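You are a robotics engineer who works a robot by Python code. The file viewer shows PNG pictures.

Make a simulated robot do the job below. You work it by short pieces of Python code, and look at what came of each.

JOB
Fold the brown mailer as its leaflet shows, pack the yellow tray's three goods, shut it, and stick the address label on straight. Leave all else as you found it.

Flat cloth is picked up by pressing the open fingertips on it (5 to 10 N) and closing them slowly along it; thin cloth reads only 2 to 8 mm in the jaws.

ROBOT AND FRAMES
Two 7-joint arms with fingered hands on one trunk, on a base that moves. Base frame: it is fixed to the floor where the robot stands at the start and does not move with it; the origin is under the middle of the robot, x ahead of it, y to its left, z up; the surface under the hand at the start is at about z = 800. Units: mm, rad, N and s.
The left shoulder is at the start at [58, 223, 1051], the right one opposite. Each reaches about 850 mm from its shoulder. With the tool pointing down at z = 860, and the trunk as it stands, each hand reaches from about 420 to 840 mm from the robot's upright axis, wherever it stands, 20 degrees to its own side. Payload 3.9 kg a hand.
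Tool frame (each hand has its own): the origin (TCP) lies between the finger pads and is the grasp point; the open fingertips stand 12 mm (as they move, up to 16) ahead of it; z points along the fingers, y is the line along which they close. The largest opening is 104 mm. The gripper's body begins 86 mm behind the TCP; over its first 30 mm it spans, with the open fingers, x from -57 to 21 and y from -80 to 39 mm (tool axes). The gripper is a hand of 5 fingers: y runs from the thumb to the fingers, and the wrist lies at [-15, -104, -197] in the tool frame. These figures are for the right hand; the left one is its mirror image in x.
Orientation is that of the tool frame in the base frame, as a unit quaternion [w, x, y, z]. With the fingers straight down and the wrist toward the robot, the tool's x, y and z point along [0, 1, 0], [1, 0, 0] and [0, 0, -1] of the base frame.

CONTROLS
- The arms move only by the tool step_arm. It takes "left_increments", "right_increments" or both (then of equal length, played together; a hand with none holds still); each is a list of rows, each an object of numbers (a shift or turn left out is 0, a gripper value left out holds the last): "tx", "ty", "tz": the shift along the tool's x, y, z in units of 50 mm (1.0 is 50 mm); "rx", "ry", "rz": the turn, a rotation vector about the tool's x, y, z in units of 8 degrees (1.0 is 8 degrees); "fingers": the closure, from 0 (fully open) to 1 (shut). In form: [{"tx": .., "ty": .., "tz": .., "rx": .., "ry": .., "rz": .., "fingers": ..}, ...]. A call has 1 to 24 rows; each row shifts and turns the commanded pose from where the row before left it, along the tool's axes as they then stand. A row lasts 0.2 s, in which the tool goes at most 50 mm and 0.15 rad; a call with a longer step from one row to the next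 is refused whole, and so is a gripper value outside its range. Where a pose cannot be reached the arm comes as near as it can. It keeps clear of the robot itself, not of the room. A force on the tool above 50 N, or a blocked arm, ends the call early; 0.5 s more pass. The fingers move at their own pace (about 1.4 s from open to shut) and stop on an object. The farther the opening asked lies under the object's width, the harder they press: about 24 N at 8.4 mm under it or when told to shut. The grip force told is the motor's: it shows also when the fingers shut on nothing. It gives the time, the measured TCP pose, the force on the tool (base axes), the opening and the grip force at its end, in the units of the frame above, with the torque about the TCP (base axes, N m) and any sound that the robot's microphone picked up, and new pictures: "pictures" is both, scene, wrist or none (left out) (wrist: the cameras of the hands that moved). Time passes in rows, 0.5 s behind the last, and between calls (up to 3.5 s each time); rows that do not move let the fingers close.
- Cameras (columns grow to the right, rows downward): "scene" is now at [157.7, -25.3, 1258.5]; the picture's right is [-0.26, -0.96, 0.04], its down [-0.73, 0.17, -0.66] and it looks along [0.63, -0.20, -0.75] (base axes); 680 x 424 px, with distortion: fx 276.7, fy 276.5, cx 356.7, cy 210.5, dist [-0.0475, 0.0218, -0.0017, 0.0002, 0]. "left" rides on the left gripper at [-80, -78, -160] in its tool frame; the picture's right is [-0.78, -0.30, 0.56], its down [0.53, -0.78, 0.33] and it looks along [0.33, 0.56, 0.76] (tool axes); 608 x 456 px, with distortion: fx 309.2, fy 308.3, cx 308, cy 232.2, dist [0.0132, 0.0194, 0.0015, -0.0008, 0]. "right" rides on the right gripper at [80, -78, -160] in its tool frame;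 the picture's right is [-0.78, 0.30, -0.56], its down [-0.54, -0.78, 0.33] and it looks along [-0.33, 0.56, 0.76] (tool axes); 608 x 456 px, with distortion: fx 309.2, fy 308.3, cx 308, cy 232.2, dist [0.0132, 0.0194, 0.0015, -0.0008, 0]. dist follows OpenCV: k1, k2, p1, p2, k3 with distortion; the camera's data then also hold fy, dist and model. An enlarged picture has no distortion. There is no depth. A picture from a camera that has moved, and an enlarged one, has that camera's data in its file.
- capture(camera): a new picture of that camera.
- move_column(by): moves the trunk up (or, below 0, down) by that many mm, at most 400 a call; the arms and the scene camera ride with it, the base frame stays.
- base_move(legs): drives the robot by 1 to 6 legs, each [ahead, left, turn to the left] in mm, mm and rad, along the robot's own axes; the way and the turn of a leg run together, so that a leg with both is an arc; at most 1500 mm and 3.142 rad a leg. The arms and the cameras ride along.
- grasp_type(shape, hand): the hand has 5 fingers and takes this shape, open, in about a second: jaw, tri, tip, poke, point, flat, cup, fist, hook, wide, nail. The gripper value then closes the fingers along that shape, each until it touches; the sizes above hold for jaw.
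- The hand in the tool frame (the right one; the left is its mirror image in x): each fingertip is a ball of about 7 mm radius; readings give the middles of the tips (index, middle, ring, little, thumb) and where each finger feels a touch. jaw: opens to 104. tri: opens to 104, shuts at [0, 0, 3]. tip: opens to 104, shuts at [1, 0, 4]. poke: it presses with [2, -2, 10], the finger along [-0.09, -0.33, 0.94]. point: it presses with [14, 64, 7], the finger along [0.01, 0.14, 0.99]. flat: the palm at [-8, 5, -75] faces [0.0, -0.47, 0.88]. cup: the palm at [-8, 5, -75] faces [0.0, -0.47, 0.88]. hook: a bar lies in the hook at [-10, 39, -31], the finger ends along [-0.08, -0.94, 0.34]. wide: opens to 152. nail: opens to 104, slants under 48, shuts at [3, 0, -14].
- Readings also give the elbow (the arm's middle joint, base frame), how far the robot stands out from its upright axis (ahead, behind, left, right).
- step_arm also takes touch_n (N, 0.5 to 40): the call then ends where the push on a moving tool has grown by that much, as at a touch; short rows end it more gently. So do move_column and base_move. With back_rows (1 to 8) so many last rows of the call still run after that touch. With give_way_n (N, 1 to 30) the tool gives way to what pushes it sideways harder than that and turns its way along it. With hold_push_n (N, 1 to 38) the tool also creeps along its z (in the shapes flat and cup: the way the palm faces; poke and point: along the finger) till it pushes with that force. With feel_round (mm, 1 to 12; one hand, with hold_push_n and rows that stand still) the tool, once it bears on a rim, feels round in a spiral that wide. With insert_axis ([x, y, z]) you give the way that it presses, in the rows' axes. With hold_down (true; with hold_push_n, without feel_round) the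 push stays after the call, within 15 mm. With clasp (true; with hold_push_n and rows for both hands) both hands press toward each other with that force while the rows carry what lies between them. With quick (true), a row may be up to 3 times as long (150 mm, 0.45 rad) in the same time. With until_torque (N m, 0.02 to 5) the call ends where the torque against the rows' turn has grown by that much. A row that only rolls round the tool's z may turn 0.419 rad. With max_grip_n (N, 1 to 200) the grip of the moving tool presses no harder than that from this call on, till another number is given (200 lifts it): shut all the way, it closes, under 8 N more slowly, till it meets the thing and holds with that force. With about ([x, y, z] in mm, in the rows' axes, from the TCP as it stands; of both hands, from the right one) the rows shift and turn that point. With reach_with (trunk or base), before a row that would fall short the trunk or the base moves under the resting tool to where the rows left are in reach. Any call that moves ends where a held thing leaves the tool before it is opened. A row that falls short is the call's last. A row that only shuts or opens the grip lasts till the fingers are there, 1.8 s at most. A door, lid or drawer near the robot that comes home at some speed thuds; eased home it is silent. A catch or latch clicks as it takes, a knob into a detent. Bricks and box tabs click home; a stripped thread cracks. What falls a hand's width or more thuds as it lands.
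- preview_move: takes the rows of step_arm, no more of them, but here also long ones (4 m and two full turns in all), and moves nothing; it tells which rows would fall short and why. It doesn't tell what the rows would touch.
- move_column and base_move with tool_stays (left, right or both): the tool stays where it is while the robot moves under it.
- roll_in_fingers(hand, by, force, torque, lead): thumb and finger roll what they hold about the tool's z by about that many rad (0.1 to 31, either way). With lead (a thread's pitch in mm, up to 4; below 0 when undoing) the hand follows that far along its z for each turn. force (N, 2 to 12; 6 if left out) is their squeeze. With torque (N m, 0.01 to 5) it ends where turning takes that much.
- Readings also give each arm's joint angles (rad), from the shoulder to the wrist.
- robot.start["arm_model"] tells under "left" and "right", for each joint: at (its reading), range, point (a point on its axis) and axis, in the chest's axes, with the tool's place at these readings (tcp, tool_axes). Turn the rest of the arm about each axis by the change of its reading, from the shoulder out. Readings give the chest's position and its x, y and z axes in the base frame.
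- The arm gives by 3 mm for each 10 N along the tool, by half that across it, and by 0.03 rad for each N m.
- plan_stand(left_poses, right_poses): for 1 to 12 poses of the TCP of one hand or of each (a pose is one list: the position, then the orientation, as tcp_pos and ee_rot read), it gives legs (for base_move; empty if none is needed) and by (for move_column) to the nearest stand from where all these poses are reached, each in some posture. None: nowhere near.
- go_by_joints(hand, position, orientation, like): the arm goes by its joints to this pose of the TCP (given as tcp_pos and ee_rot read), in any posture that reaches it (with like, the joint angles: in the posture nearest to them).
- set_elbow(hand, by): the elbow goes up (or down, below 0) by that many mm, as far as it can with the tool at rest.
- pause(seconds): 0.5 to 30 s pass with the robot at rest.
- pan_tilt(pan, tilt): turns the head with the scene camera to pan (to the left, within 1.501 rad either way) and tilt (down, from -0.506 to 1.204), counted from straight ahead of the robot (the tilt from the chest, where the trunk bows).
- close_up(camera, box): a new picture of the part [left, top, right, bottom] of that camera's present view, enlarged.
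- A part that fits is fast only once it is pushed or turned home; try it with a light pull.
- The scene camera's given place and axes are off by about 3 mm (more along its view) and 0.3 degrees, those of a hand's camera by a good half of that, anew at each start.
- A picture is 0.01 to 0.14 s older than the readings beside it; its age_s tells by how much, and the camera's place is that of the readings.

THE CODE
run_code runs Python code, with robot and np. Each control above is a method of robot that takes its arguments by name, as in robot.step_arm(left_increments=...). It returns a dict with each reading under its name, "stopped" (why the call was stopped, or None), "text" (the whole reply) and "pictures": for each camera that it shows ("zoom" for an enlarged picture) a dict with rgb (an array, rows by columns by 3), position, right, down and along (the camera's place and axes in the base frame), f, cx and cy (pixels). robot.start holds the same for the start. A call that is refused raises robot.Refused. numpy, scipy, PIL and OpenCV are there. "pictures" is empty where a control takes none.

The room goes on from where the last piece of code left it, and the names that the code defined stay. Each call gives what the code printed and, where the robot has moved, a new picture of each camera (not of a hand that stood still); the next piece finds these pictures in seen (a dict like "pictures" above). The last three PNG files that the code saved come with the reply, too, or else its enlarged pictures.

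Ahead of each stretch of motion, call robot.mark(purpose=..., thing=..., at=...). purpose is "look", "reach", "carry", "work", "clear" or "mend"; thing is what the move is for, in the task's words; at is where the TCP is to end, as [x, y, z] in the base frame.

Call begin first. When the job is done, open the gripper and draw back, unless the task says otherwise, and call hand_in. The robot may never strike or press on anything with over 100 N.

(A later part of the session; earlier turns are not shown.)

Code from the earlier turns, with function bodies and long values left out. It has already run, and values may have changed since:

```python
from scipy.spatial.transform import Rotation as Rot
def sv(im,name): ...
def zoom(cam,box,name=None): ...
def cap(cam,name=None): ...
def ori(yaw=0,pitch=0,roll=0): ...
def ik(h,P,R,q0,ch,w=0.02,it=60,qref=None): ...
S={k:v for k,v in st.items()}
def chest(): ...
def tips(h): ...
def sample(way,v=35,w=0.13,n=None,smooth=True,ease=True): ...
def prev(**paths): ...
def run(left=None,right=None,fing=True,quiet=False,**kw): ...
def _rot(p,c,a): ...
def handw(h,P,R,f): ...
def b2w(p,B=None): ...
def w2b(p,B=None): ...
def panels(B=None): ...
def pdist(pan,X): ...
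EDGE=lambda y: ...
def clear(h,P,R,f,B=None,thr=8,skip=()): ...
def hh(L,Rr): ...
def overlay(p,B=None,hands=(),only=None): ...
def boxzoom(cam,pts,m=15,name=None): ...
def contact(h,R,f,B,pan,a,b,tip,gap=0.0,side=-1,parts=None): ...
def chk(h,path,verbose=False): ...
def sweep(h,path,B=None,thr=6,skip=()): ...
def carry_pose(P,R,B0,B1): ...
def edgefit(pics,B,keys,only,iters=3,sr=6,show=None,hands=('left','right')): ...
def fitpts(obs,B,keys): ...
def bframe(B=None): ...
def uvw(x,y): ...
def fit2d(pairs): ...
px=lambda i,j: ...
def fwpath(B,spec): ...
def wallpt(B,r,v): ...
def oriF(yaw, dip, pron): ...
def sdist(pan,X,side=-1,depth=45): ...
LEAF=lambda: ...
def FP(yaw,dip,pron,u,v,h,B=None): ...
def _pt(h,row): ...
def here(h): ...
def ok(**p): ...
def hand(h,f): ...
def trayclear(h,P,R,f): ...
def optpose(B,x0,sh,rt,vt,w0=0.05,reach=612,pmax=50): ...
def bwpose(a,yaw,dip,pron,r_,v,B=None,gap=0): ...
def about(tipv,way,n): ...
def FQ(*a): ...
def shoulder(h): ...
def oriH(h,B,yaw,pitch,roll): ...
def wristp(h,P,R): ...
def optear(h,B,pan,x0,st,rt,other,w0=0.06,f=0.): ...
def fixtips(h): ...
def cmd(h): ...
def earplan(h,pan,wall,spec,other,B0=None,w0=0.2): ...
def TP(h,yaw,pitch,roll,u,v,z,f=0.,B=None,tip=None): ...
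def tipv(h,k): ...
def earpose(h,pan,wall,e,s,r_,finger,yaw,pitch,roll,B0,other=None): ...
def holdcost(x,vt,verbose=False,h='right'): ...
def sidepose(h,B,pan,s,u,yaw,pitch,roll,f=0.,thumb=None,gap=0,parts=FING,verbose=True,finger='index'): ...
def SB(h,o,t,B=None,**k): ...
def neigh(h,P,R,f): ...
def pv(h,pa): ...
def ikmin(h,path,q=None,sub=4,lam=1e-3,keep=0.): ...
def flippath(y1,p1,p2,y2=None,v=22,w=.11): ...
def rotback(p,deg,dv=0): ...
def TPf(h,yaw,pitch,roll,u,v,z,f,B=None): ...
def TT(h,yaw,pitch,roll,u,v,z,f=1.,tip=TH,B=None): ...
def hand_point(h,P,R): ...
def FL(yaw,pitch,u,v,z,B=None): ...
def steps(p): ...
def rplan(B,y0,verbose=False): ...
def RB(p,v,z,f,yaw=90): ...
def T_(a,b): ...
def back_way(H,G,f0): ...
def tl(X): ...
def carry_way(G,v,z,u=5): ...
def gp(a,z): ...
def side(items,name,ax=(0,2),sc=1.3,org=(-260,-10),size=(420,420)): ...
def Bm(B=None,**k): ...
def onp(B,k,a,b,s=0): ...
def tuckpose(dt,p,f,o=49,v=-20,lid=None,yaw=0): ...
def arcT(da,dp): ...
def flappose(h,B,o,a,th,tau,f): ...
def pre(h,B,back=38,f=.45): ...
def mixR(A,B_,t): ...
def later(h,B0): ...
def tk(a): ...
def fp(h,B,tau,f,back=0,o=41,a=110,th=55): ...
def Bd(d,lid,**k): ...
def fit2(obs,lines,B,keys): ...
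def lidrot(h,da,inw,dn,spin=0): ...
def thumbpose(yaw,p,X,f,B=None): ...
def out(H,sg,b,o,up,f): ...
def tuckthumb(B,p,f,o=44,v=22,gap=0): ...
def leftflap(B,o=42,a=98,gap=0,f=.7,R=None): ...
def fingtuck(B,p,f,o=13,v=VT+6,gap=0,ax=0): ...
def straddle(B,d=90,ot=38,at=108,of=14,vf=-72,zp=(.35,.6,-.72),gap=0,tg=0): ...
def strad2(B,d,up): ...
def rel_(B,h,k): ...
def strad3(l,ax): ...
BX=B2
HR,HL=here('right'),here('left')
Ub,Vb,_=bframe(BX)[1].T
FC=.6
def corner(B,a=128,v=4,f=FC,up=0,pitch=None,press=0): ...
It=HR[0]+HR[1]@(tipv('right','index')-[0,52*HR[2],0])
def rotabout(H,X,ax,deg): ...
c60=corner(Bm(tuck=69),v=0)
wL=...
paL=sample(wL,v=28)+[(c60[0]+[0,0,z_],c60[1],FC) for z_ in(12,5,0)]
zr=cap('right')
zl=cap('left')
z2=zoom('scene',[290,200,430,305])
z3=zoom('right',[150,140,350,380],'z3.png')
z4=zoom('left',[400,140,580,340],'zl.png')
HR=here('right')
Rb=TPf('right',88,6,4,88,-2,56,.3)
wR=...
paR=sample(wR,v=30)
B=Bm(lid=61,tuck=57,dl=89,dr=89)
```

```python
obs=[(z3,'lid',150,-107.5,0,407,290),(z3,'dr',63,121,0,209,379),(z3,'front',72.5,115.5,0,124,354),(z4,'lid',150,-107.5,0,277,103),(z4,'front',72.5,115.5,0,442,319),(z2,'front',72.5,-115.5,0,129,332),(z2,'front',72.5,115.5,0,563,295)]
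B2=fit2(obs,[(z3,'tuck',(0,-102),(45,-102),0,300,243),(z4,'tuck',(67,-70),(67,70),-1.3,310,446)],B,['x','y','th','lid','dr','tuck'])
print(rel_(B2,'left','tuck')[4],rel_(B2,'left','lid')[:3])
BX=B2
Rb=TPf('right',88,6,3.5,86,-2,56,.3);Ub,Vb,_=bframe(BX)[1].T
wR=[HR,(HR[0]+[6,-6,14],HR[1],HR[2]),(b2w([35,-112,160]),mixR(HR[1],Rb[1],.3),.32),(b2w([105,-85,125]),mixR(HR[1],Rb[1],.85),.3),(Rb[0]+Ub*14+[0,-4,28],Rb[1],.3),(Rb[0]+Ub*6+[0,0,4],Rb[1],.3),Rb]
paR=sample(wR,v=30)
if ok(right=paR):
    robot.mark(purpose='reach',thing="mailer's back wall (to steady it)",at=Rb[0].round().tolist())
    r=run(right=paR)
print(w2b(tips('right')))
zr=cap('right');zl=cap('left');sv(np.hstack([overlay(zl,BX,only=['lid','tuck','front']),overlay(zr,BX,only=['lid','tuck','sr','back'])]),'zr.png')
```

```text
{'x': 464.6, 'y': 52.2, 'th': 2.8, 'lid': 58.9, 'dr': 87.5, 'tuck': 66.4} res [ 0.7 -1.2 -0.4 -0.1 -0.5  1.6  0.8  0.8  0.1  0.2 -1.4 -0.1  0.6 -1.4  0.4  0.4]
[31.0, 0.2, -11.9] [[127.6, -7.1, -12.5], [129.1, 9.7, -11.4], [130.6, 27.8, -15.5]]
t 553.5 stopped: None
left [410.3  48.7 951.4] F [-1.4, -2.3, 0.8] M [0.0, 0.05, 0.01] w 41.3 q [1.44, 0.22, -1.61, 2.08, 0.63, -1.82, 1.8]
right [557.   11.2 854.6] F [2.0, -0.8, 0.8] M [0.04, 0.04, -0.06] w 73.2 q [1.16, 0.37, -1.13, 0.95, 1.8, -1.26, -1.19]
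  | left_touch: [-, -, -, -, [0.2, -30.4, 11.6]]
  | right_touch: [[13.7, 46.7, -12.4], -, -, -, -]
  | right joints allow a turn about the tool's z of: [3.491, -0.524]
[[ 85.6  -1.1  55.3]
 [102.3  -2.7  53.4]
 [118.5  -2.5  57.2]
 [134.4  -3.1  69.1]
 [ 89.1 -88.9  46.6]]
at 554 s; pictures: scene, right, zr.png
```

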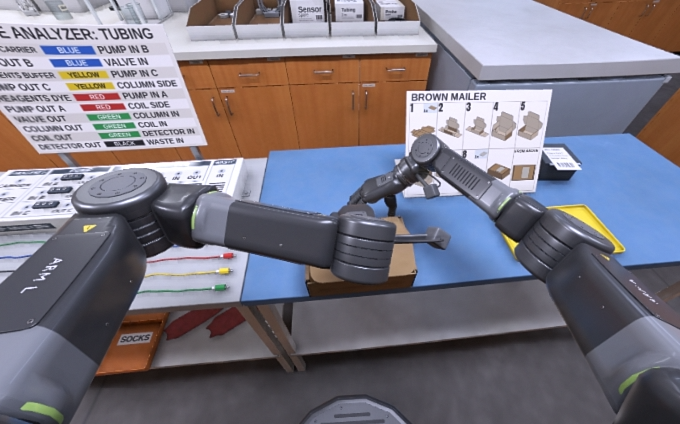

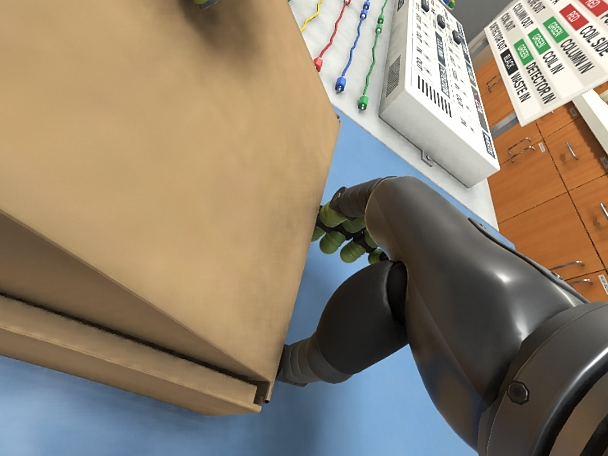

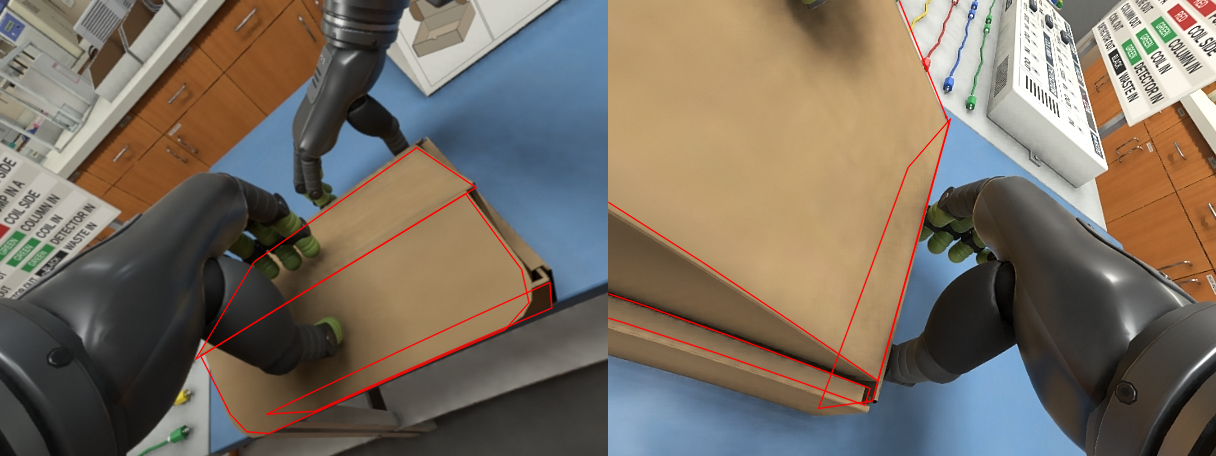

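```python
def corner2(B,o,off=11.,fo=12.,f=FC,v=0):
    T=onp(B,'tuck',o,v,-off);O,ea,eb,n,_=panels(B)['lid'];tt=np.array([0,-8-52*(1-f),2.5]);it=tipv('left','index')-[0,52*f,0];best=None
    for p in np.arange(-10,80,.25):
        R=ori(B['th'],p,0);P=T-R@tt;F=P+R@it;e=abs(-(F-O)@n-fo)
        if best is None or e<best[0]: best=(e,P,R,p,(F-O)@ea)
    corner2.info=(best[3],round(best[4]));return (best[1],best[2],f)
HL=here('left');paL=[HL]
for t,o,l in[(66.5,35,59),(69,40,59),(74,43.5,59.2),(80,45.5,59.4),(86,46,59.6),(92,46,59.8),(98,46,60),(103,46,60)]:
    paL.append(corner2(Bm(tuck=t,lid=l),o));print(t,corner2.info,w2b(paL[-1][0]).round(1))
print(w2b(HL[0]))
robot.mark(purpose='work',thing="mailer's tuck flap",at=paL[-1][0].round().tolist())
if ok(left=paL): r=run(left=paL,touch_n=8)
zl=cap('left');z2=zoom('scene',[290,200,430,305]);zr=cap('right')
B=Bm(tuck=103,lid=60);sv(overlay(z2,B,only=['lid','tuck','front']),'ov.png');sv(np.hstack([overlay(zl,B,only=['lid','tuck','front']),overlay(zr,B,only=['lid','tuck','sr','back'])]),'zr.png')
```

```text
66.5 (np.float64(13.75), 134) [-58.8  -0.  150.1]
69 (np.float64(22.5), 141) [-64.   -0.  149.6]
74 (np.float64(33.25), 148) [-68.2  -0.  147.9]
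80 (np.float64(45.5), 155) [-71.5  -0.  146.2]
86 (np.float64(59.75), 164) [-74.9  -0.  145.2]
92 (np.float64(60.0), 159) [-71.7  -0.  141.2]
98 (np.float64(60.25), 155) [-68.1  -0.  137.6]
103 (np.float64(60.25), 150) [-64.7  -0.  135.3]
[-53.   -0.1 151.5]
left hand would fall short: row 5, 6, 7, 8 (row 5: joint 2, 6 at its end (1 is at the shoulder); short by 3.0 mm and 0.227 rad; another posture of the arm reaches the last pose; with reach_with the robot looks for a place from which the rows are in reach)
at 554 s; pictures: scene, ov.png, zr.png
```

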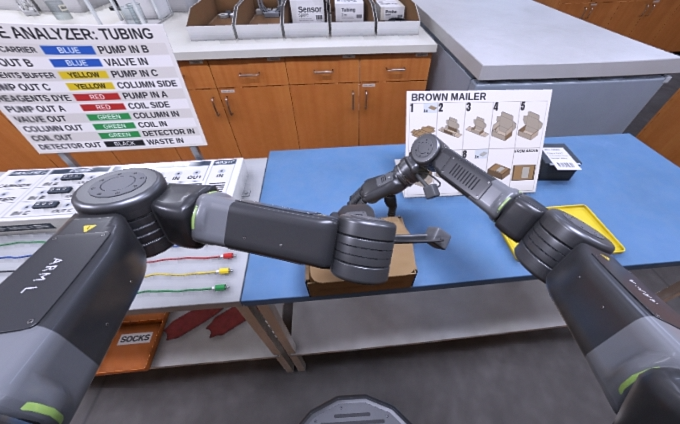

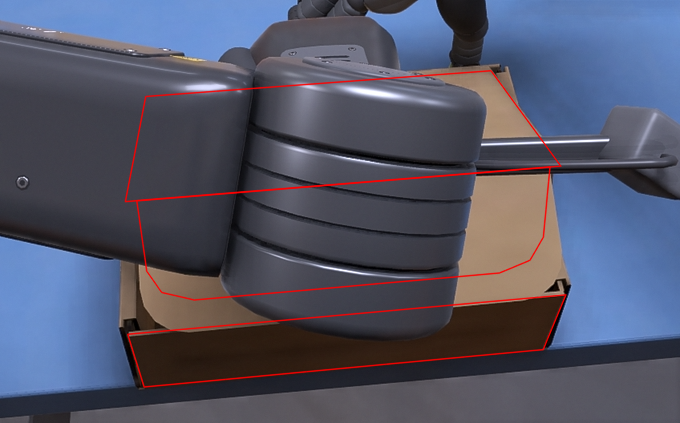

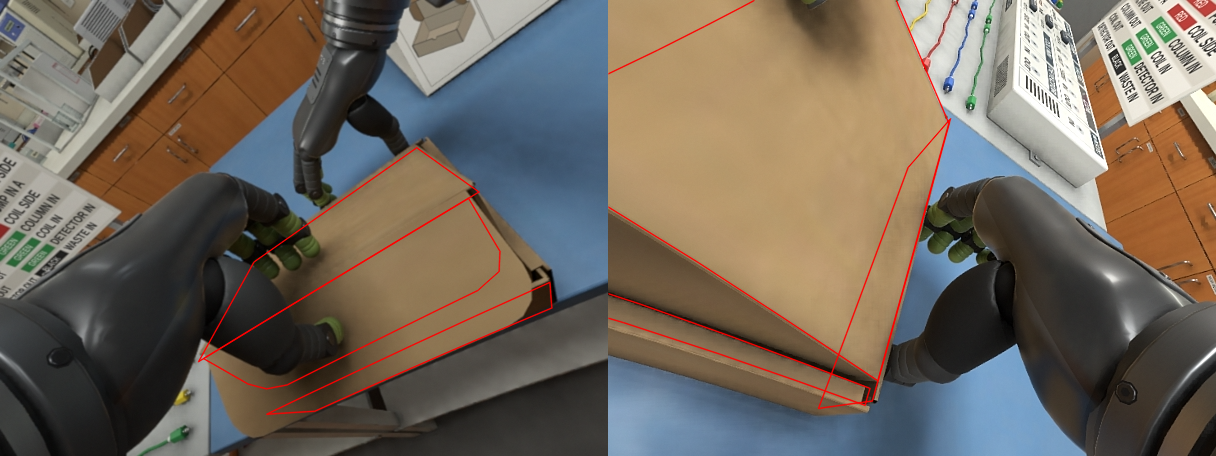

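```python
paL=[HL]
for t,o,l,f in[(66.5,35,59,.56),(69,40,59,.51),(74,43.5,59.2,.47),(80,45.5,59.4,.46),(86,46,59.6,.46),(92,46,59.8,.46),(98,46,60,.46),(103,46,60,.46)]:
    paL.append(corner2(Bm(tuck=t,lid=l),o,f=f));print(t,corner2.info,w2b(paL[-1][0]).round(1),clear('left',*paL[-1],Bm(tuck=t,lid=l),8))
robot.mark(purpose='work',thing="mailer's tuck flap",at=paL[-1][0].round().tolist())
if ok(left=paL): r=run(left=paL,touch_n=8)
zl=cap('left');z2=zoom('scene',[290,200,430,305]);zr=cap('right')
B=Bm(tuck=103,lid=60);sv(overlay(z2,B,only=['lid','tuck','front']),'ov.png');sv(np.hstack([overlay(zl,B,only=['lid','tuck','front']),overlay(zr,B,only=['lid','tuck','sr','back'])]),'zr.png')
```

```text
66.5 (np.float64(10.0), 128) [-56.2  -0.  148.6] {'lid': (3.3, 'middle'), 'tuck': (3.5, 'thumb')}
69 (np.float64(12.5), 127) [-57.5  -0.  145.9] {'lid': (3.2, 'middle'), 'tuck': (3.5, 'thumb')}
74 (np.float64(15.75), 124) [-57.3  -0.  142. ] {'lid': (3.4, 'middle'), 'tuck': (3.4, 'thumb')}
80 (np.float64(20.0), 123) [-56.8  -0.  138.6] {'lid': (3.4, 'middle'), 'tuck': (3.4, 'thumb')}
86 (np.float64(23.0), 122) [-55.1  -0.  135.5] {'lid': (3.4, 'middle'), 'tuck': (3.4, 'thumb')}
92 (np.float64(25.0), 119) [-52.3  -0.  132.5] {'lid': (3.5, 'middle'), 'tuck': (3.4, 'thumb')}
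98 (np.float64(26.25), 115) [-49.   -0.  129.5] {'lid': (3.5, 'middle'), 'tuck': (3.4, 'thumb')}
103 (np.float64(26.5), 111) [-45.6  -0.  127.4] {'lid': (3.4, 'middle'), 'tuck': (3.3, 'thumb')}
t 555.7 stopped: None
left [417.4  48.1 928.5] F [-5.5, 0.4, 2.6] M [0.02, 0.19, -0.02] w 59.1 q [1.41, 0.14, -1.87, 2.1, 0.25, -1.91, 1.97]
right [557.1  11.6 854.9] F [3.4, 0.3, 0.0] M [0.02, 0.07, -0.09] w 64.5 q [1.16, 0.36, -1.13, 0.95, 1.8, -1.26, -1.19]
  | left_touch: [-, -, -, -, [0.2, -35.2, 8.2]]
  | right_touch: [[11.8, 44.8, -12.8], -, -, -, [9.3, -42.2, -21.1]]
  | left joints allow a turn about the tool's z of: [1.92, -0.873]
at 556 s; pictures: scene, right, left, ov.png, zr.png
```

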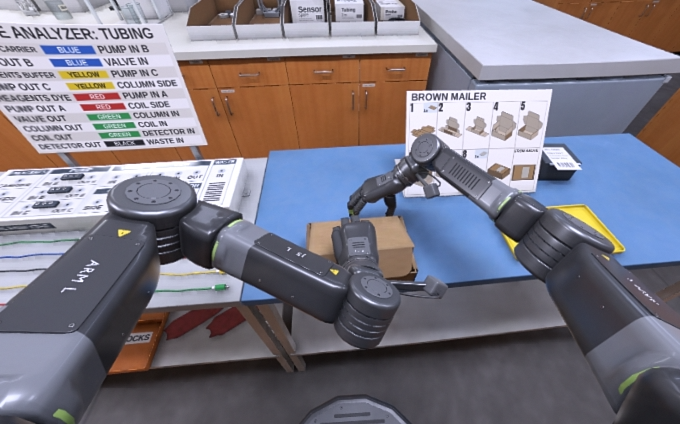

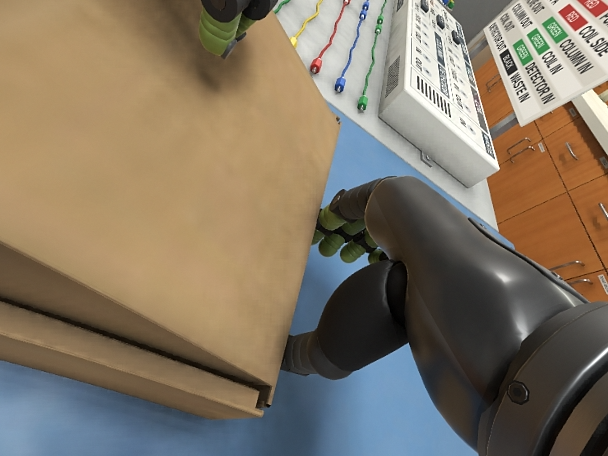

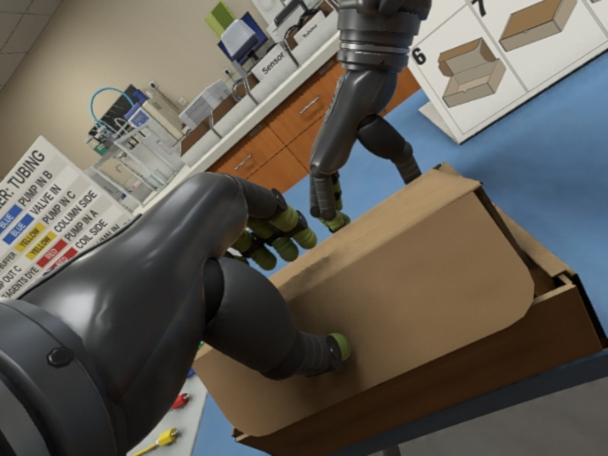

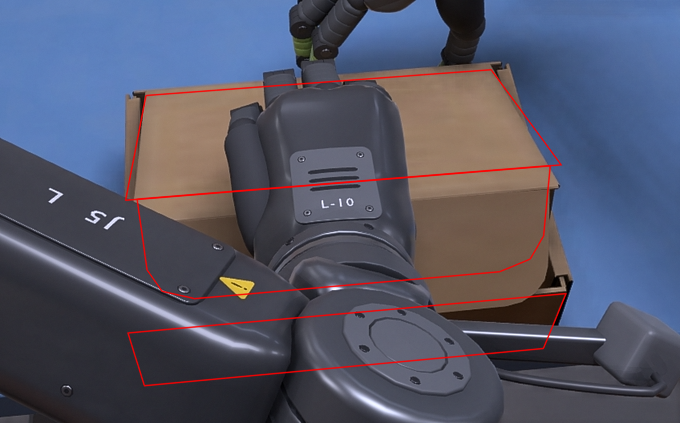

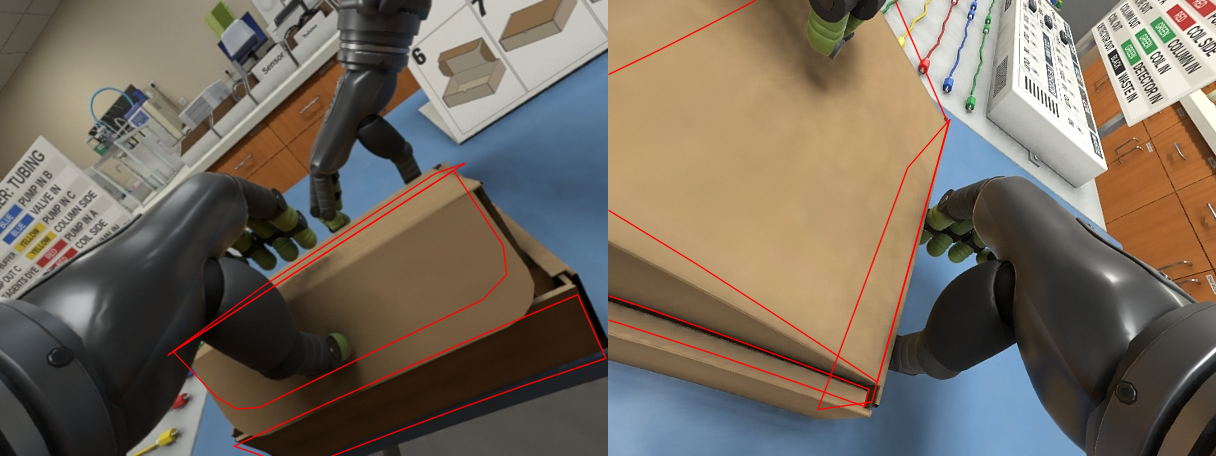

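```python
z4=zoom('left',[400,150,608,370],'zl.png');z2=zoom('scene',[370,205,430,300],'zs.png')
```

```text
at 556 s; pictures: zl.png, zs.png
```

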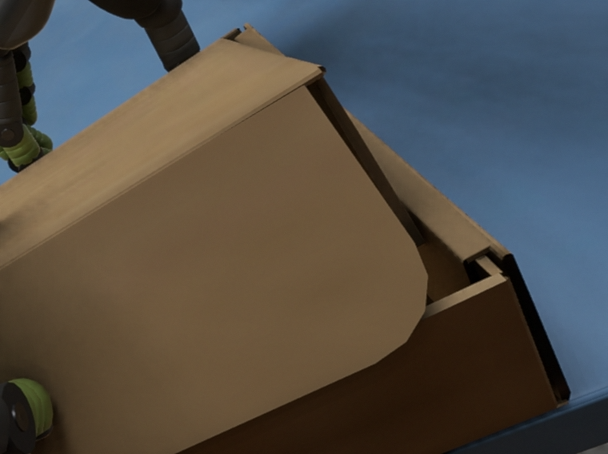

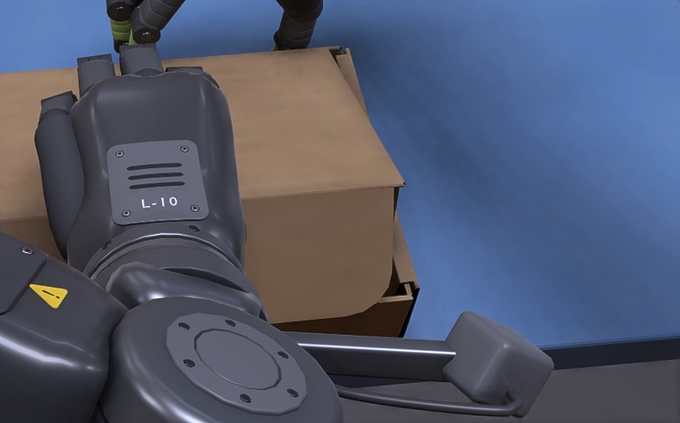

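```python
obs=[(z4,'lid',150,-107.5,0,322,68),(z4,'front',72.5,115.5,0,505,277),(z4,'front',0,117,-1.3,558,404),(z2,'lid',150,-107.5,0,403,184),(z2,'front',72.5,115.5,0,411,296),(z2,'back',73,-115.5,0,341,48),(zl,'front',72.5,-115.5,0,236,436),(zl,'lid',150,107.5,0,196,350)]
B2=fit2(obs,[(z4,'tuck',(67,-70),(67,70),-1.3,300,398),(z2,'tuck',(67,-70),(67,70),-1.3,310,319)],Bm(lid=66,tuck=92),['x','y','th','front','lid','tuck'])
print(rel_(B2,'left','tuck')[4],rel_(B2,'left','lid')[:3],S['left_fingertips'])
print(w2b(onp(B2,'tuck',67,0),B2),w2b(onp(B2,'front',72.5,0),B2),w2b(tips('left')[4],B2))
sv(overlay(z4,B2,only=['lid','tuck','front','sr']),'zl.png');sv(overlay(zl,B2,only=['lid','tuck','front']),'zr.png')
```

```text
{'x': 475.5, 'y': 49.6, 'th': 1.4, 'front': 81.5, 'lid': 66.7, 'tuck': 82.1} res [-0.1  0.9  0.8  2.4 -1.4 -1.7  0.4 -2.3  0.5  0.7  4.2 -3.2  1.  -2.6 -4.5  5.  -0.8  0.9]
[37.6, -0.3, -12.5] [[119.5, -5.5, -19.7], [119.8, 11.5, -19.2], [123.3, 28.0, -22.7]] [[-6.1, 35.2, 4.0], [10.9, 34.9, 4.2], [27.5, 35.6, -0.6], [42.8, 38.2, -12.0], [0.3, -37.9, 3.0]]
[-95.6  -0.   77.1] [-87.2  -0.   72.7] [-90.8  -0.3 108.6]
at 556 s; pictures: zl.png, zr.png
```

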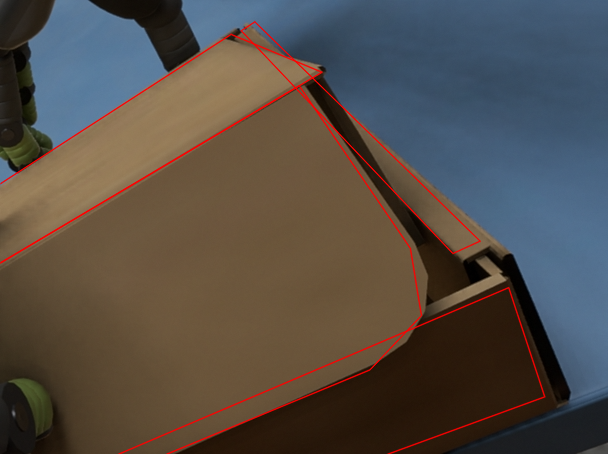

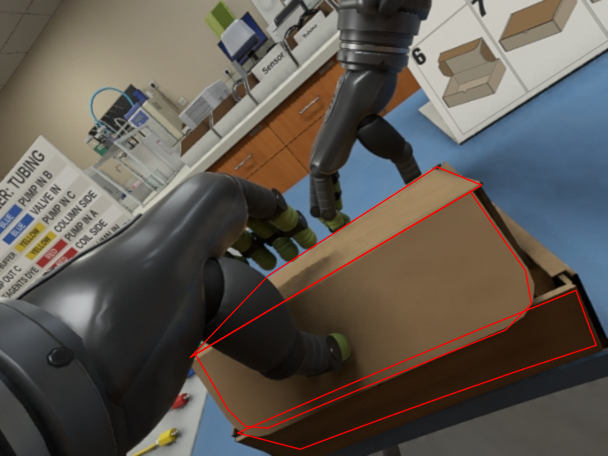

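```python
z5=zoom('left',[170,330,330,456],'z5.png');z6=zoom('right',[170,330,330,440],'z6.png');z7=zoom('scene',[295,210,345,260],'z7.png')
```

```text
at 556 s; pictures: z5.png, z6.png, z7.png
```

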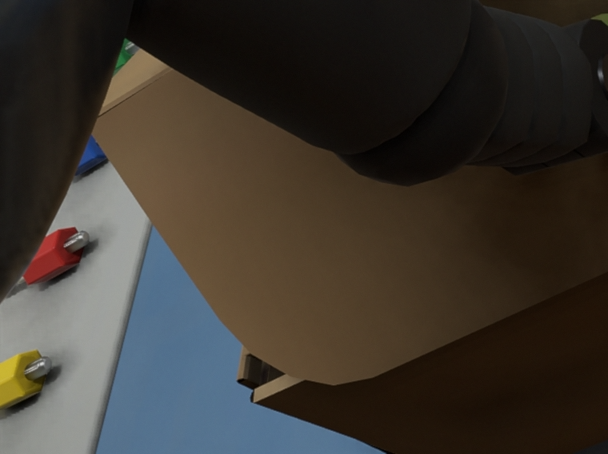

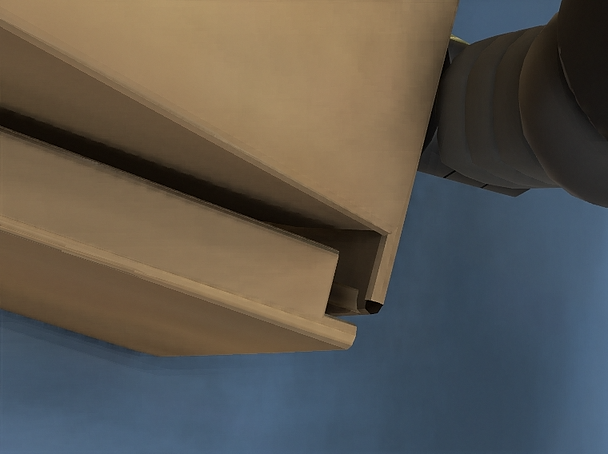

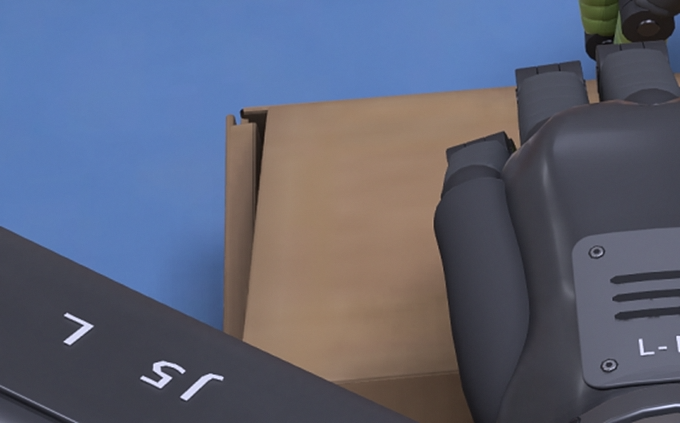

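```python
obs=[(z4,'lid',150,-107.5,0,322,68),(z4,'front',72.5,115.5,0,503,277),(z4,'front',0,117,-1.3,560,404),(z2,'lid',150,-107.5,0,403,184),(z2,'front',72.5,115.5,0,411,296),(z2,'back',73,-115.5,0,341,48),
(z5,'front',72.5,-115.5,0,254,396),(z5,'tuck',0,102,-1.3,92,128),(z6,'back',73,-115.5,0,373,306),(z7,'back',73,115.5,0,243,113)]
ln=[(z4,'tuck',(67,-70),(67,70),-1.3,300,398),(z2,'tuck',(67,-70),(67,70),-1.3,310,319),(z5,'tuck',(67,-70),(67,70),-1.3,500,320),(z7,'lid',(150,-100),(150,100),-1.,400,377),(z6,'lid',(0,-107.5),(150,-107.5),0,100,80)]
B2=fit2(obs,ln,Bm(lid=66,tuck=92),['x','y','th','front','back','lid','tuck'])
print(rel_(B2,'left','tuck')[4],rel_(B2,'left','lid')[:3])
print(w2b(onp(B2,'tuck',67,0),B2),w2b(onp(B2,'front',72.5,0),B2),w2b(tips('left')[4],B2))
sv(overlay(z4,B2,only=['lid','tuck','front','sr']),'zl.png');sv(overlay(z5,B2,only=['lid','tuck','front']),'z5.png');sv(overlay(z6,B2,only=['lid','back','sr','orr']),'z6.png')
```

```text
{'x': 470.0, 'y': 51.3, 'th': 3.1, 'front': 84.5, 'back': 91.0, 'lid': 64.9, 'tuck': 89.0} res [ 1.   1.7  0.4  0.7 -0.  -0.   1.2  0.   0.7 -1.1  0.8 -0.1  0.2  0.  -2.4  1.2  1.3  0.5 -0.  -0.8 -0.8  1.2 -0.3  1.6  1.2]
[34.1, 0.3, -10.1] [[113.3, -6.9, -21.6], [113.1, 10.1, -21.3], [116.2, 26.8, -25.0]]
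[-90.1  -0.   74.5] [-83.4   0.   73.2] [-85.4   0.3 108.6]
at 556 s; pictures: zl.png, z5.png, z6.png
```

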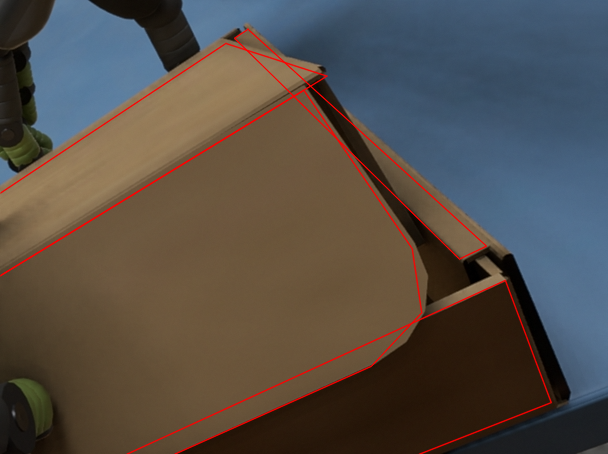

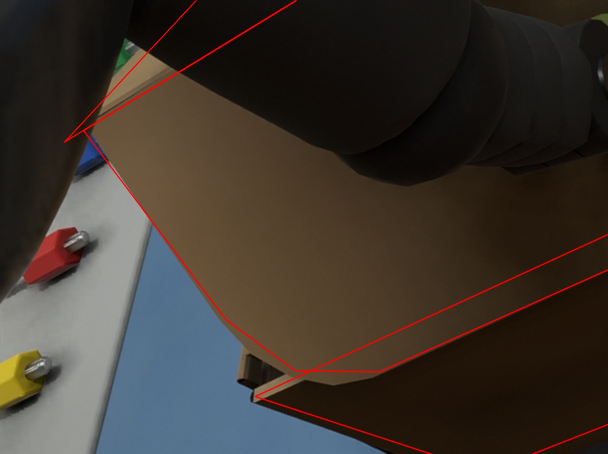

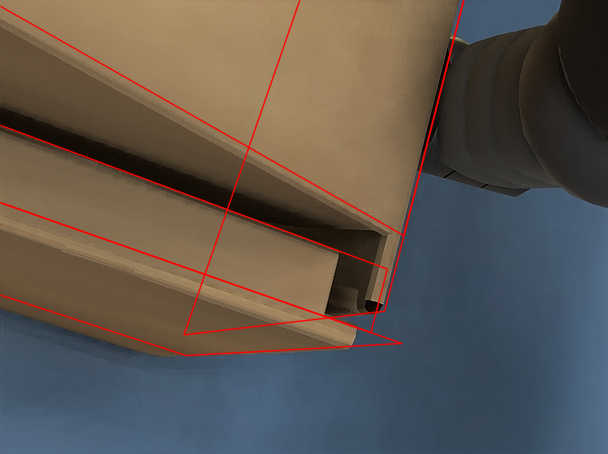

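```python
BX=B2;Ub,Vb,_=bframe(BX)[1].T
HL=here('left');tt=np.array([0,-37.9,3.]);Tc0=HL[0]+HL[1]@tt;T0=onp(BX,'tuck',34,0,-10)
def tpath(l,t,p):
    R=Rot.from_rotvec(-Vb*np.radians(p-26.5)).as_matrix()@HL[1];T=Tc0+onp(Bm(lid=l-1.,tuck=t),'tuck',34,0,-10)-T0
    return (T-R@tt,R,HL[2])
print(np.degrees(np.arcsin(tpath(66,89,20)[1][2,1])))
sq=[(64,89,25),(61.5,89.5,23),(59.5,92,21.5),(58.5,96,21),(58.5,101,21),(59.5,106,21)]
paL=[HL]+[tpath(*s_) for s_ in sq]
sq2=[(62,106,21),(65,106,21.5),(68,106,22.5),(71,105,24),(73,104,26)]
for s_ in sq[-1:]+sq2: print(s_,clear('left',*tpath(*s_),Bm(lid=s_[0]-1,tuck=s_[1]),14),w2b(onp(Bm(lid=s_[0]-1,tuck=s_[1]),'tuck',67,0,-1.3)).round())
if ok(left=paL+[tpath(*s_) for s_ in sq2]):
    robot.mark(purpose='mend',thing="mailer's tuck flap",at=paL[-1][0].round().tolist())
    r=run(left=paL,touch_n=8)
zl=cap('left');z2=zoom('scene',[290,200,430,305]);zr=cap('right')
B=Bm(tuck=106,lid=58.5);sv(overlay(z2,B,only=['lid','tuck','front']),'ov.png');sv(np.hstack([overlay(zl,B,only=['lid','tuck','front']),overlay(zr,B,only=['lid','tuck','sr','back'])]),'zr.png')
```

```text
19.985896662110637
(59.5, 106, 21) {'lid': (13.2, 'middle'), 'tuck': (-0.7, 'thumb')} [-72.  -0.  86.]
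(62, 106, 21) {'lid': (11.0, 'middle'), 'tuck': (-0.8, 'thumb')} [-72.  -0.  79.]
(65, 106, 21.5) {'lid': (8.7, 'middle'), 'tuck': (-0.8, 'thumb')} [-72.  -0.  71.]
(68, 106, 22.5) {'lid': (6.8, 'middle'), 'tuck': (-0.8, 'thumb')} [-72.  -0.  64.]
(71, 105, 24) {'front': (9.7, 'thumb'), 'lid': (5.4, 'middle'), 'tuck': (-0.8, 'thumb')} [-73.   0.  56.]
(73, 104, 26) {'front': (5.1, 'thumb'), 'lid': (5.3, 'middle'), 'tuck': (-0.8, 'thumb')} [-73.  -0.  51.]
t 557.5 stopped: None
left [432.9  48.8 935.4] F [-5.2, -0.4, 3.6] M [-0.01, 0.18, 0.0] w 54.9 q [1.44, 0.19, -1.79, 2.07, 0.37, -1.82, 1.9]
right [557.5   9.4 855.1] F [5.5, 0.2, 0.3] M [0.01, 0.13, -0.07] w 71.6 q [1.16, 0.36, -1.13, 0.94, 1.8, -1.26, -1.2]
  | left_touch: [-, -, -, -, [-0.1, -29.9, 6.8]]
  | right_touch: [[12.0, 45.1, -12.1], -, -, -, [7.3, -45.9, -21.7]]
  | left joints allow a turn about the tool's z of: [1.745, -1.047]
at 557 s; pictures: scene, right, left, ov.png, zr.png
```

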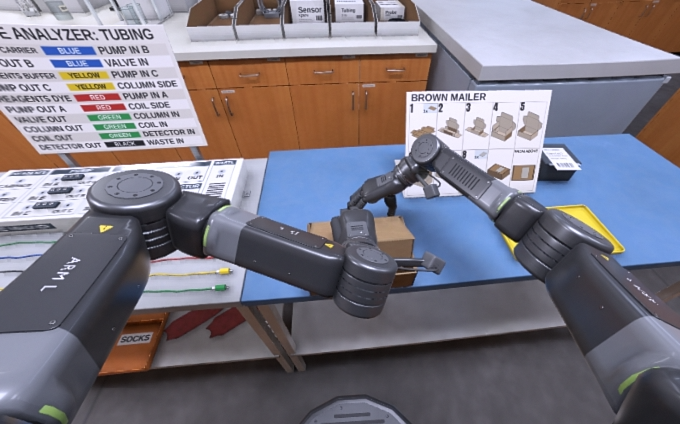

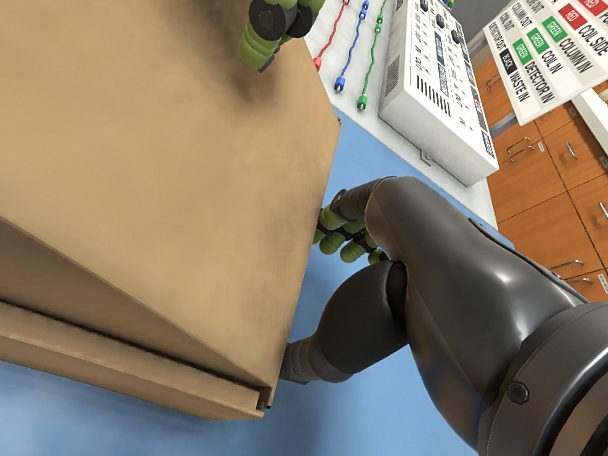

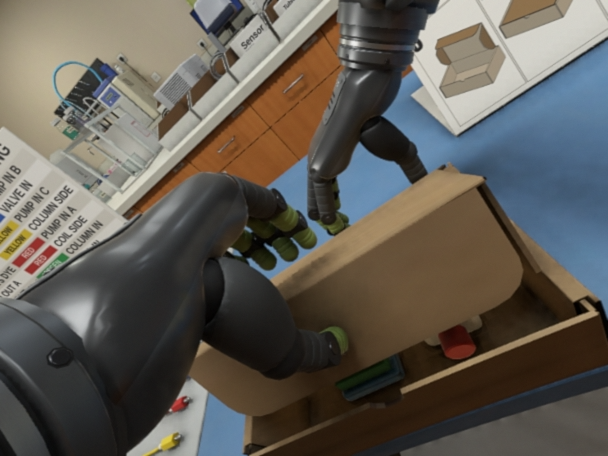

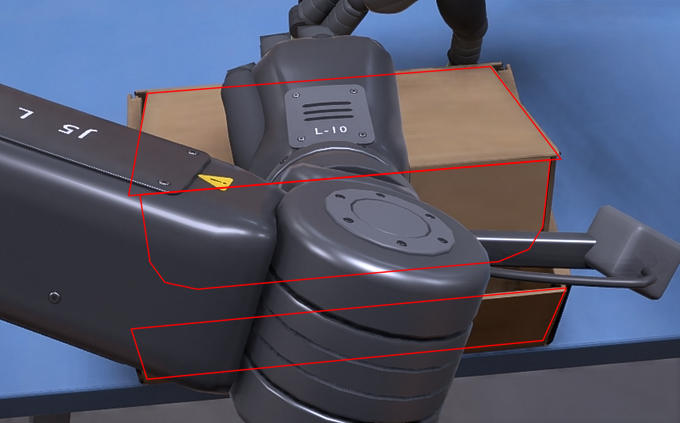

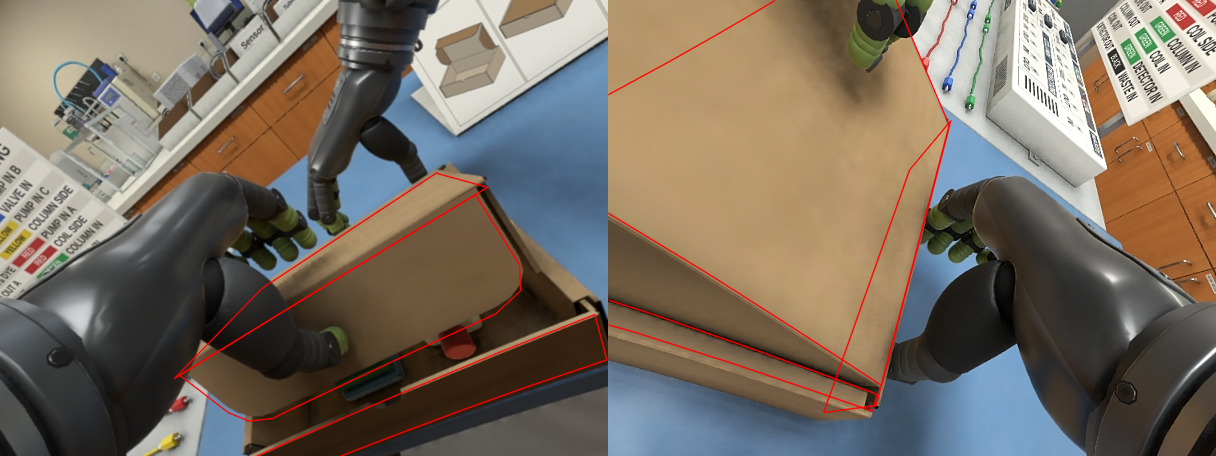

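```python
paL=[here('left')]+[tpath(*s_) for s_ in [(62,105,21),(65,104.5,21.5),(68,104,22.5),(71,103,24),(73,102,25.5)]]
robot.mark(purpose='work',thing="mailer's lid",at=paL[-1][0].round().tolist())
r=run(left=paL,touch_n=7)
zl=cap('left');z2=zoom('scene',[290,200,430,305]);zr=cap('right')
B=Bm(tuck=103,lid=72);sv(overlay(z2,B,only=['lid','tuck','front']),'ov.png');sv(np.hstack([overlay(zl,B,only=['lid','tuck','front']),overlay(zr,B,only=['lid','tuck','sr','back'])]),'zr.png')
```

```text
t 559.4 stopped: None
left [423.2  47.9 903.3] F [-3.7, -0.2, 1.7] M [0.02, 0.11, 0.03] w 55.8 q [1.38, 0.14, -1.9, 2.05, 0.22, -1.87, 1.99]
right [557.5   9.4 855.1] F [3.5, -0.8, 0.0] M [0.03, 0.07, -0.09] w 72.3 q [1.16, 0.36, -1.13, 0.95, 1.8, -1.26, -1.19]
  | left_touch: [-, -, -, -, [0.0, -30.5, 5.6]]
  | right_touch: [[12.2, 46.1, -12.7], -, -, -, [8.4, -46.2, -22.0]]
  | left joints allow a turn about the tool's z of: [3.491, -0.873]
at 559 s; pictures: scene, left, ov.png, zr.png
```

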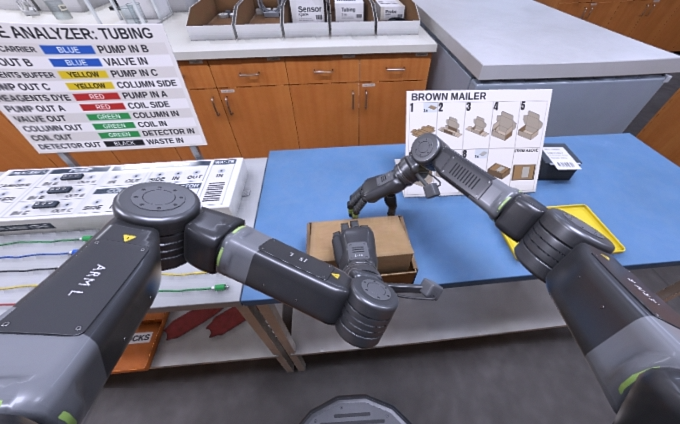

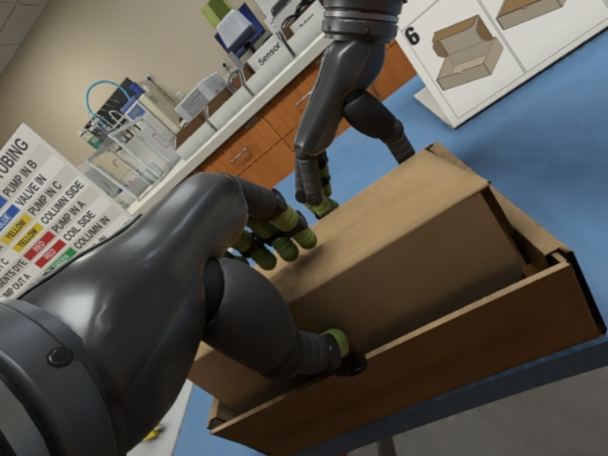

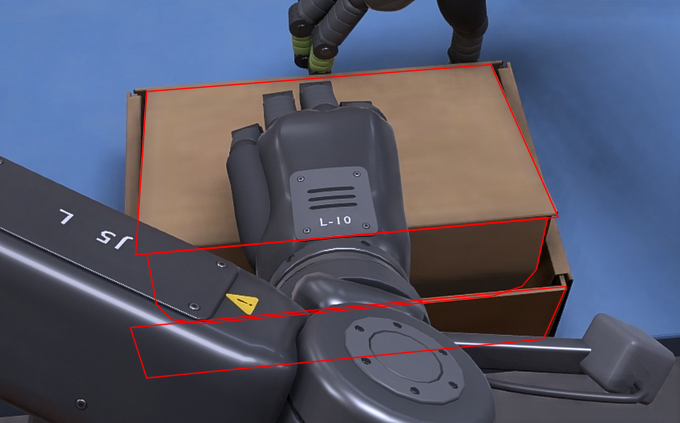

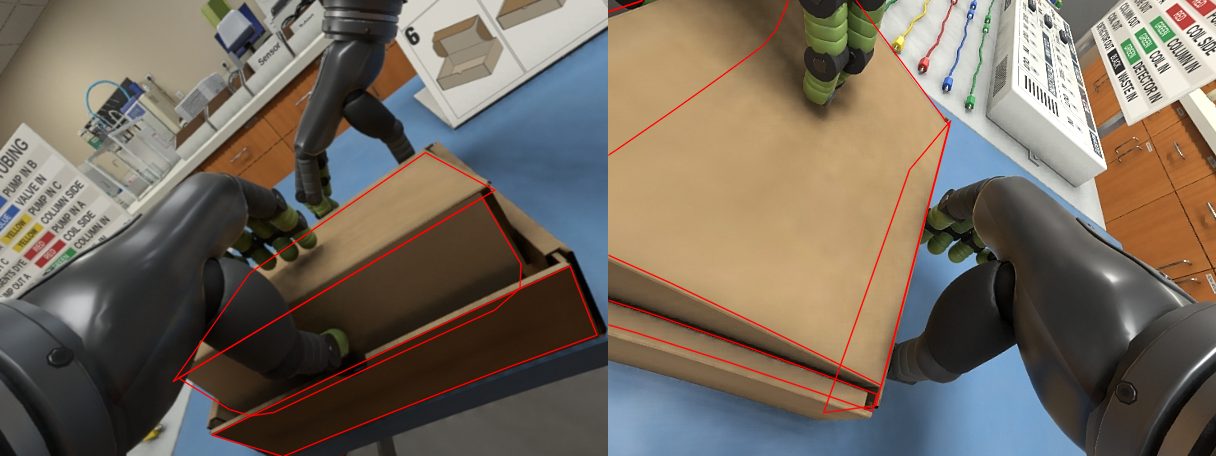

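```python
BX['lid']=72;BX['tuck']=100
HL=here('left');it=tipv('left','index')-[0,52*HL[2],0];print(rel_(BX,'left','lid'))
a0=rel_(BX,'left','lid')[0][0]
def fpose(l,p,off=8.3,a=None):
    B=Bm(lid=l-1);R=ori(BX['th'],p,0);return (onp(B,'lid',a or a0,-6.5,-off)-R@it,R,HL[2])
paL=[HL,fpose(73,22,9.5),fpose(73.5,18.5),fpose(75.5,15),fpose(79,12),fpose(83,10),fpose(86.5,9),fpose(89,9),fpose(91,9),fpose(93,9),fpose(94.5,9)]
for p,l in zip(paL[1:],[73,73.5,75.5,79,83,86.5,89,91]): print(l,clear('left',*p,Bm(lid=l-1,tuck=94),8))
if ok(left=paL):
    r=run(left=paL,touch_n=9)
zl=cap('left');z2=zoom('scene',[290,200,430,305],'zs.png');zr=cap('right')
print(w2b(tips('left')))
```

```text
[[96.5, -7.1, -12.6], [96.6, 9.9, -12.3], [99.3, 26.5, -16.4], [105.0, 41.8, -26.6], [149.7, -0.5, 34.4]]
73 {'front': (3.2, 'thumb'), 'lid': (0.7, 'middle'), 'tuck': (-3.2, 'thumb')}
73.5 {'front': (5.2, 'thumb'), 'lid': (-0.5, 'middle'), 'tuck': (-0.4, 'thumb')}
75.5 {'front': (6.8, 'thumb'), 'lid': (-0.6, 'middle'), 'tuck': (2.7, 'thumb')}
79 {'front': (6.2, 'thumb'), 'lid': (-0.6, 'middle'), 'tuck': (5.7, 'thumb')}
83 {'front': (3.4, 'thumb'), 'lid': (-0.7, 'middle'), 'tuck': (7.6, 'thumb')}
86.5 {'front': (1.0, 'thumb'), 'lid': (-0.7, 'middle')}
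89 {'front': (0.2, 'thumb'), 'lid': (-0.7, 'middle')}
91 {'front': (0.6, 'thumb'), 'lid': (-0.7, 'middle')}
t 562.0 stopped: stopped in row 10 (left hand): the force on the tool changed by as much as was asked; the commanded pose now lies on the row's line, as far along as the tool got
left [414.8  46.1 880.4] F [-0.2, -0.2, 1.4] M [0.02, 0.0, 0.01] w 55.5 q [1.34, 0.2, -1.77, 1.99, 0.46, -1.72, 1.88]
right [556.3  11.2 853.9] F [0.8, 0.0, 0.0] M [-0.02, 0.04, -0.01] w 72.5 q [1.15, 0.36, -1.13, 0.95, 1.8, -1.26, -1.19]
  | left_touch: [-, [7.2, 33.8, 11.4], -, -, [0.6, -36.9, 10.6]]
  | right_touch: [[13.4, 45.8, -13.1], -, -, -, -]
  | left joints allow a turn about the tool's z of: [1.396, -1.222]
  | stopped in row 10 (left hand): the force on the tool changed by as much as was asked; the commanded pose now lies on the row's line, as far along as the tool got
[[-20.   -8.4  81.7]
 [-22.1   8.6  81.4]
 [-20.3  25.2  86.4]
 [-19.6  40.4  98.2]
 [-90.2  -1.9  71.2]]
at 562 s; pictures: scene, left, zs.png
```

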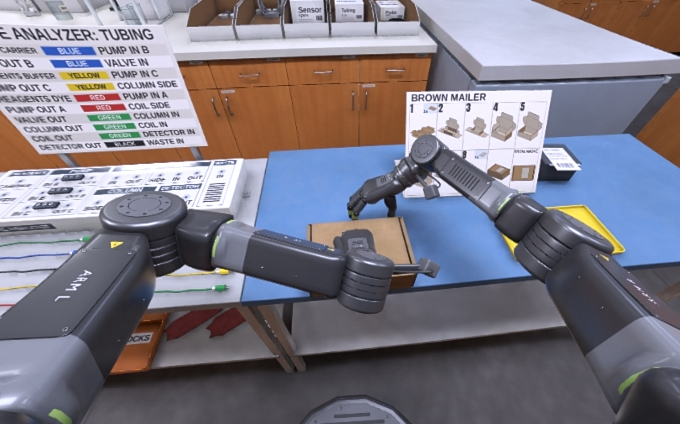

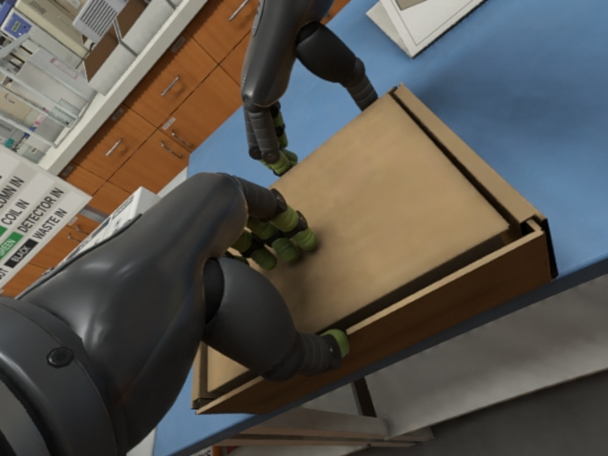

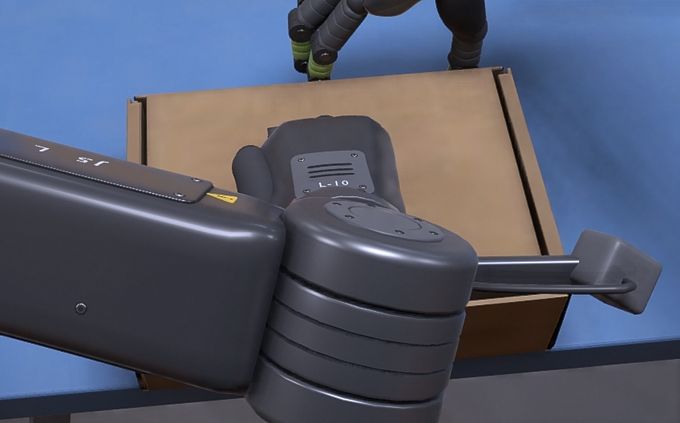

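```python
HL,HR=here('left'),here('right')
robot.mark(purpose='work',thing='brown mailer (slide it in from the table edge)',at=(HL[0]+Ub*30).round().tolist())
paL=[HL]+[(HL[0]+Ub*d+[0,0,z_],HL[1],HL[2]) for d,z_ in[(1,0),(6,0),(14,0),(23,0),(30,0)]]
paR=[HR]+[(HR[0]+Ub*d-Vb*v_+[0,0,z_],HR[1],HR[2]) for d,v_,z_ in[(7,0,2),(18,0,8),(29,3,20),(38,10,38),(42,25,62)]]
print(np.linalg.norm(wristp('right',*paR[-1][:2])-shoulder('right')));sweep('right',paR,BX,30,skip=tuple(panels(BX)))
if ok(left=paL,right=paR):
    r=run(left=paL,right=paR)
    HL=here('left');HR=here('right')
    robot.mark(purpose='clear',thing='brown mailer',at=(HL[0]+[-10,25,45]).round().tolist())
    paL=[HL,(HL[0]-Ub*4+[0,0,4],HL[1],HL[2]),(HL[0]-Ub*8+[0,3,20],HL[1],HL[2]),(HL[0]+[-10,25,45],HL[1],HL[2])]
    r=run(left=paL)
z2=zoom('scene',[290,190,440,305],'zs.png');zl=cap('left');zr=cap('right')
```

```text
608.915852416441
right near {}
t 563.8 stopped: None
left [442.5  46.9 879.3] F [0.6, -1.2, 2.1] M [0.03, -0.04, -0.03] w 50.6 q [1.35, 0.21, -1.74, 1.91, 0.48, -1.64, 1.81]
right [599.4 -13.8 918.1] F [0.4, -0.7, 0.0] M [-0.01, 0.0, -0.01] w 73.7 q [1.31, 0.28, -1.08, 0.69, 1.82, -1.43, -1.29]
  | left_touch: [[-10.2, 33.1, 12.4], [7.4, 32.5, 11.9], -, -, [4.6, -34.5, 11.6]]
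  | left joints allow a turn about the tool's z of: [1.396, -1.396]
  | right joints allow a turn about the tool's z of: [3.316, -0.175]
t 565.5 stopped: None
left [433.   73.8 923.7] F [-0.3, 1.1, 0.1] M [-0.02, 0.01, -0.04] w 56.1 q [1.42, 0.3, -1.69, 2.06, 0.56, -1.7, 1.8]
right [599.3 -13.3 918. ] F [0.2, -0.4, 0.2] M [0.01, -0.01, -0.02] w 73.7 q [1.31, 0.28, -1.08, 0.69, 1.82, -1.43, -1.29]
  | left joints allow a turn about the tool's z of: [1.396, -1.222]
at 566 s; pictures: scene, right, left, zs.png
```

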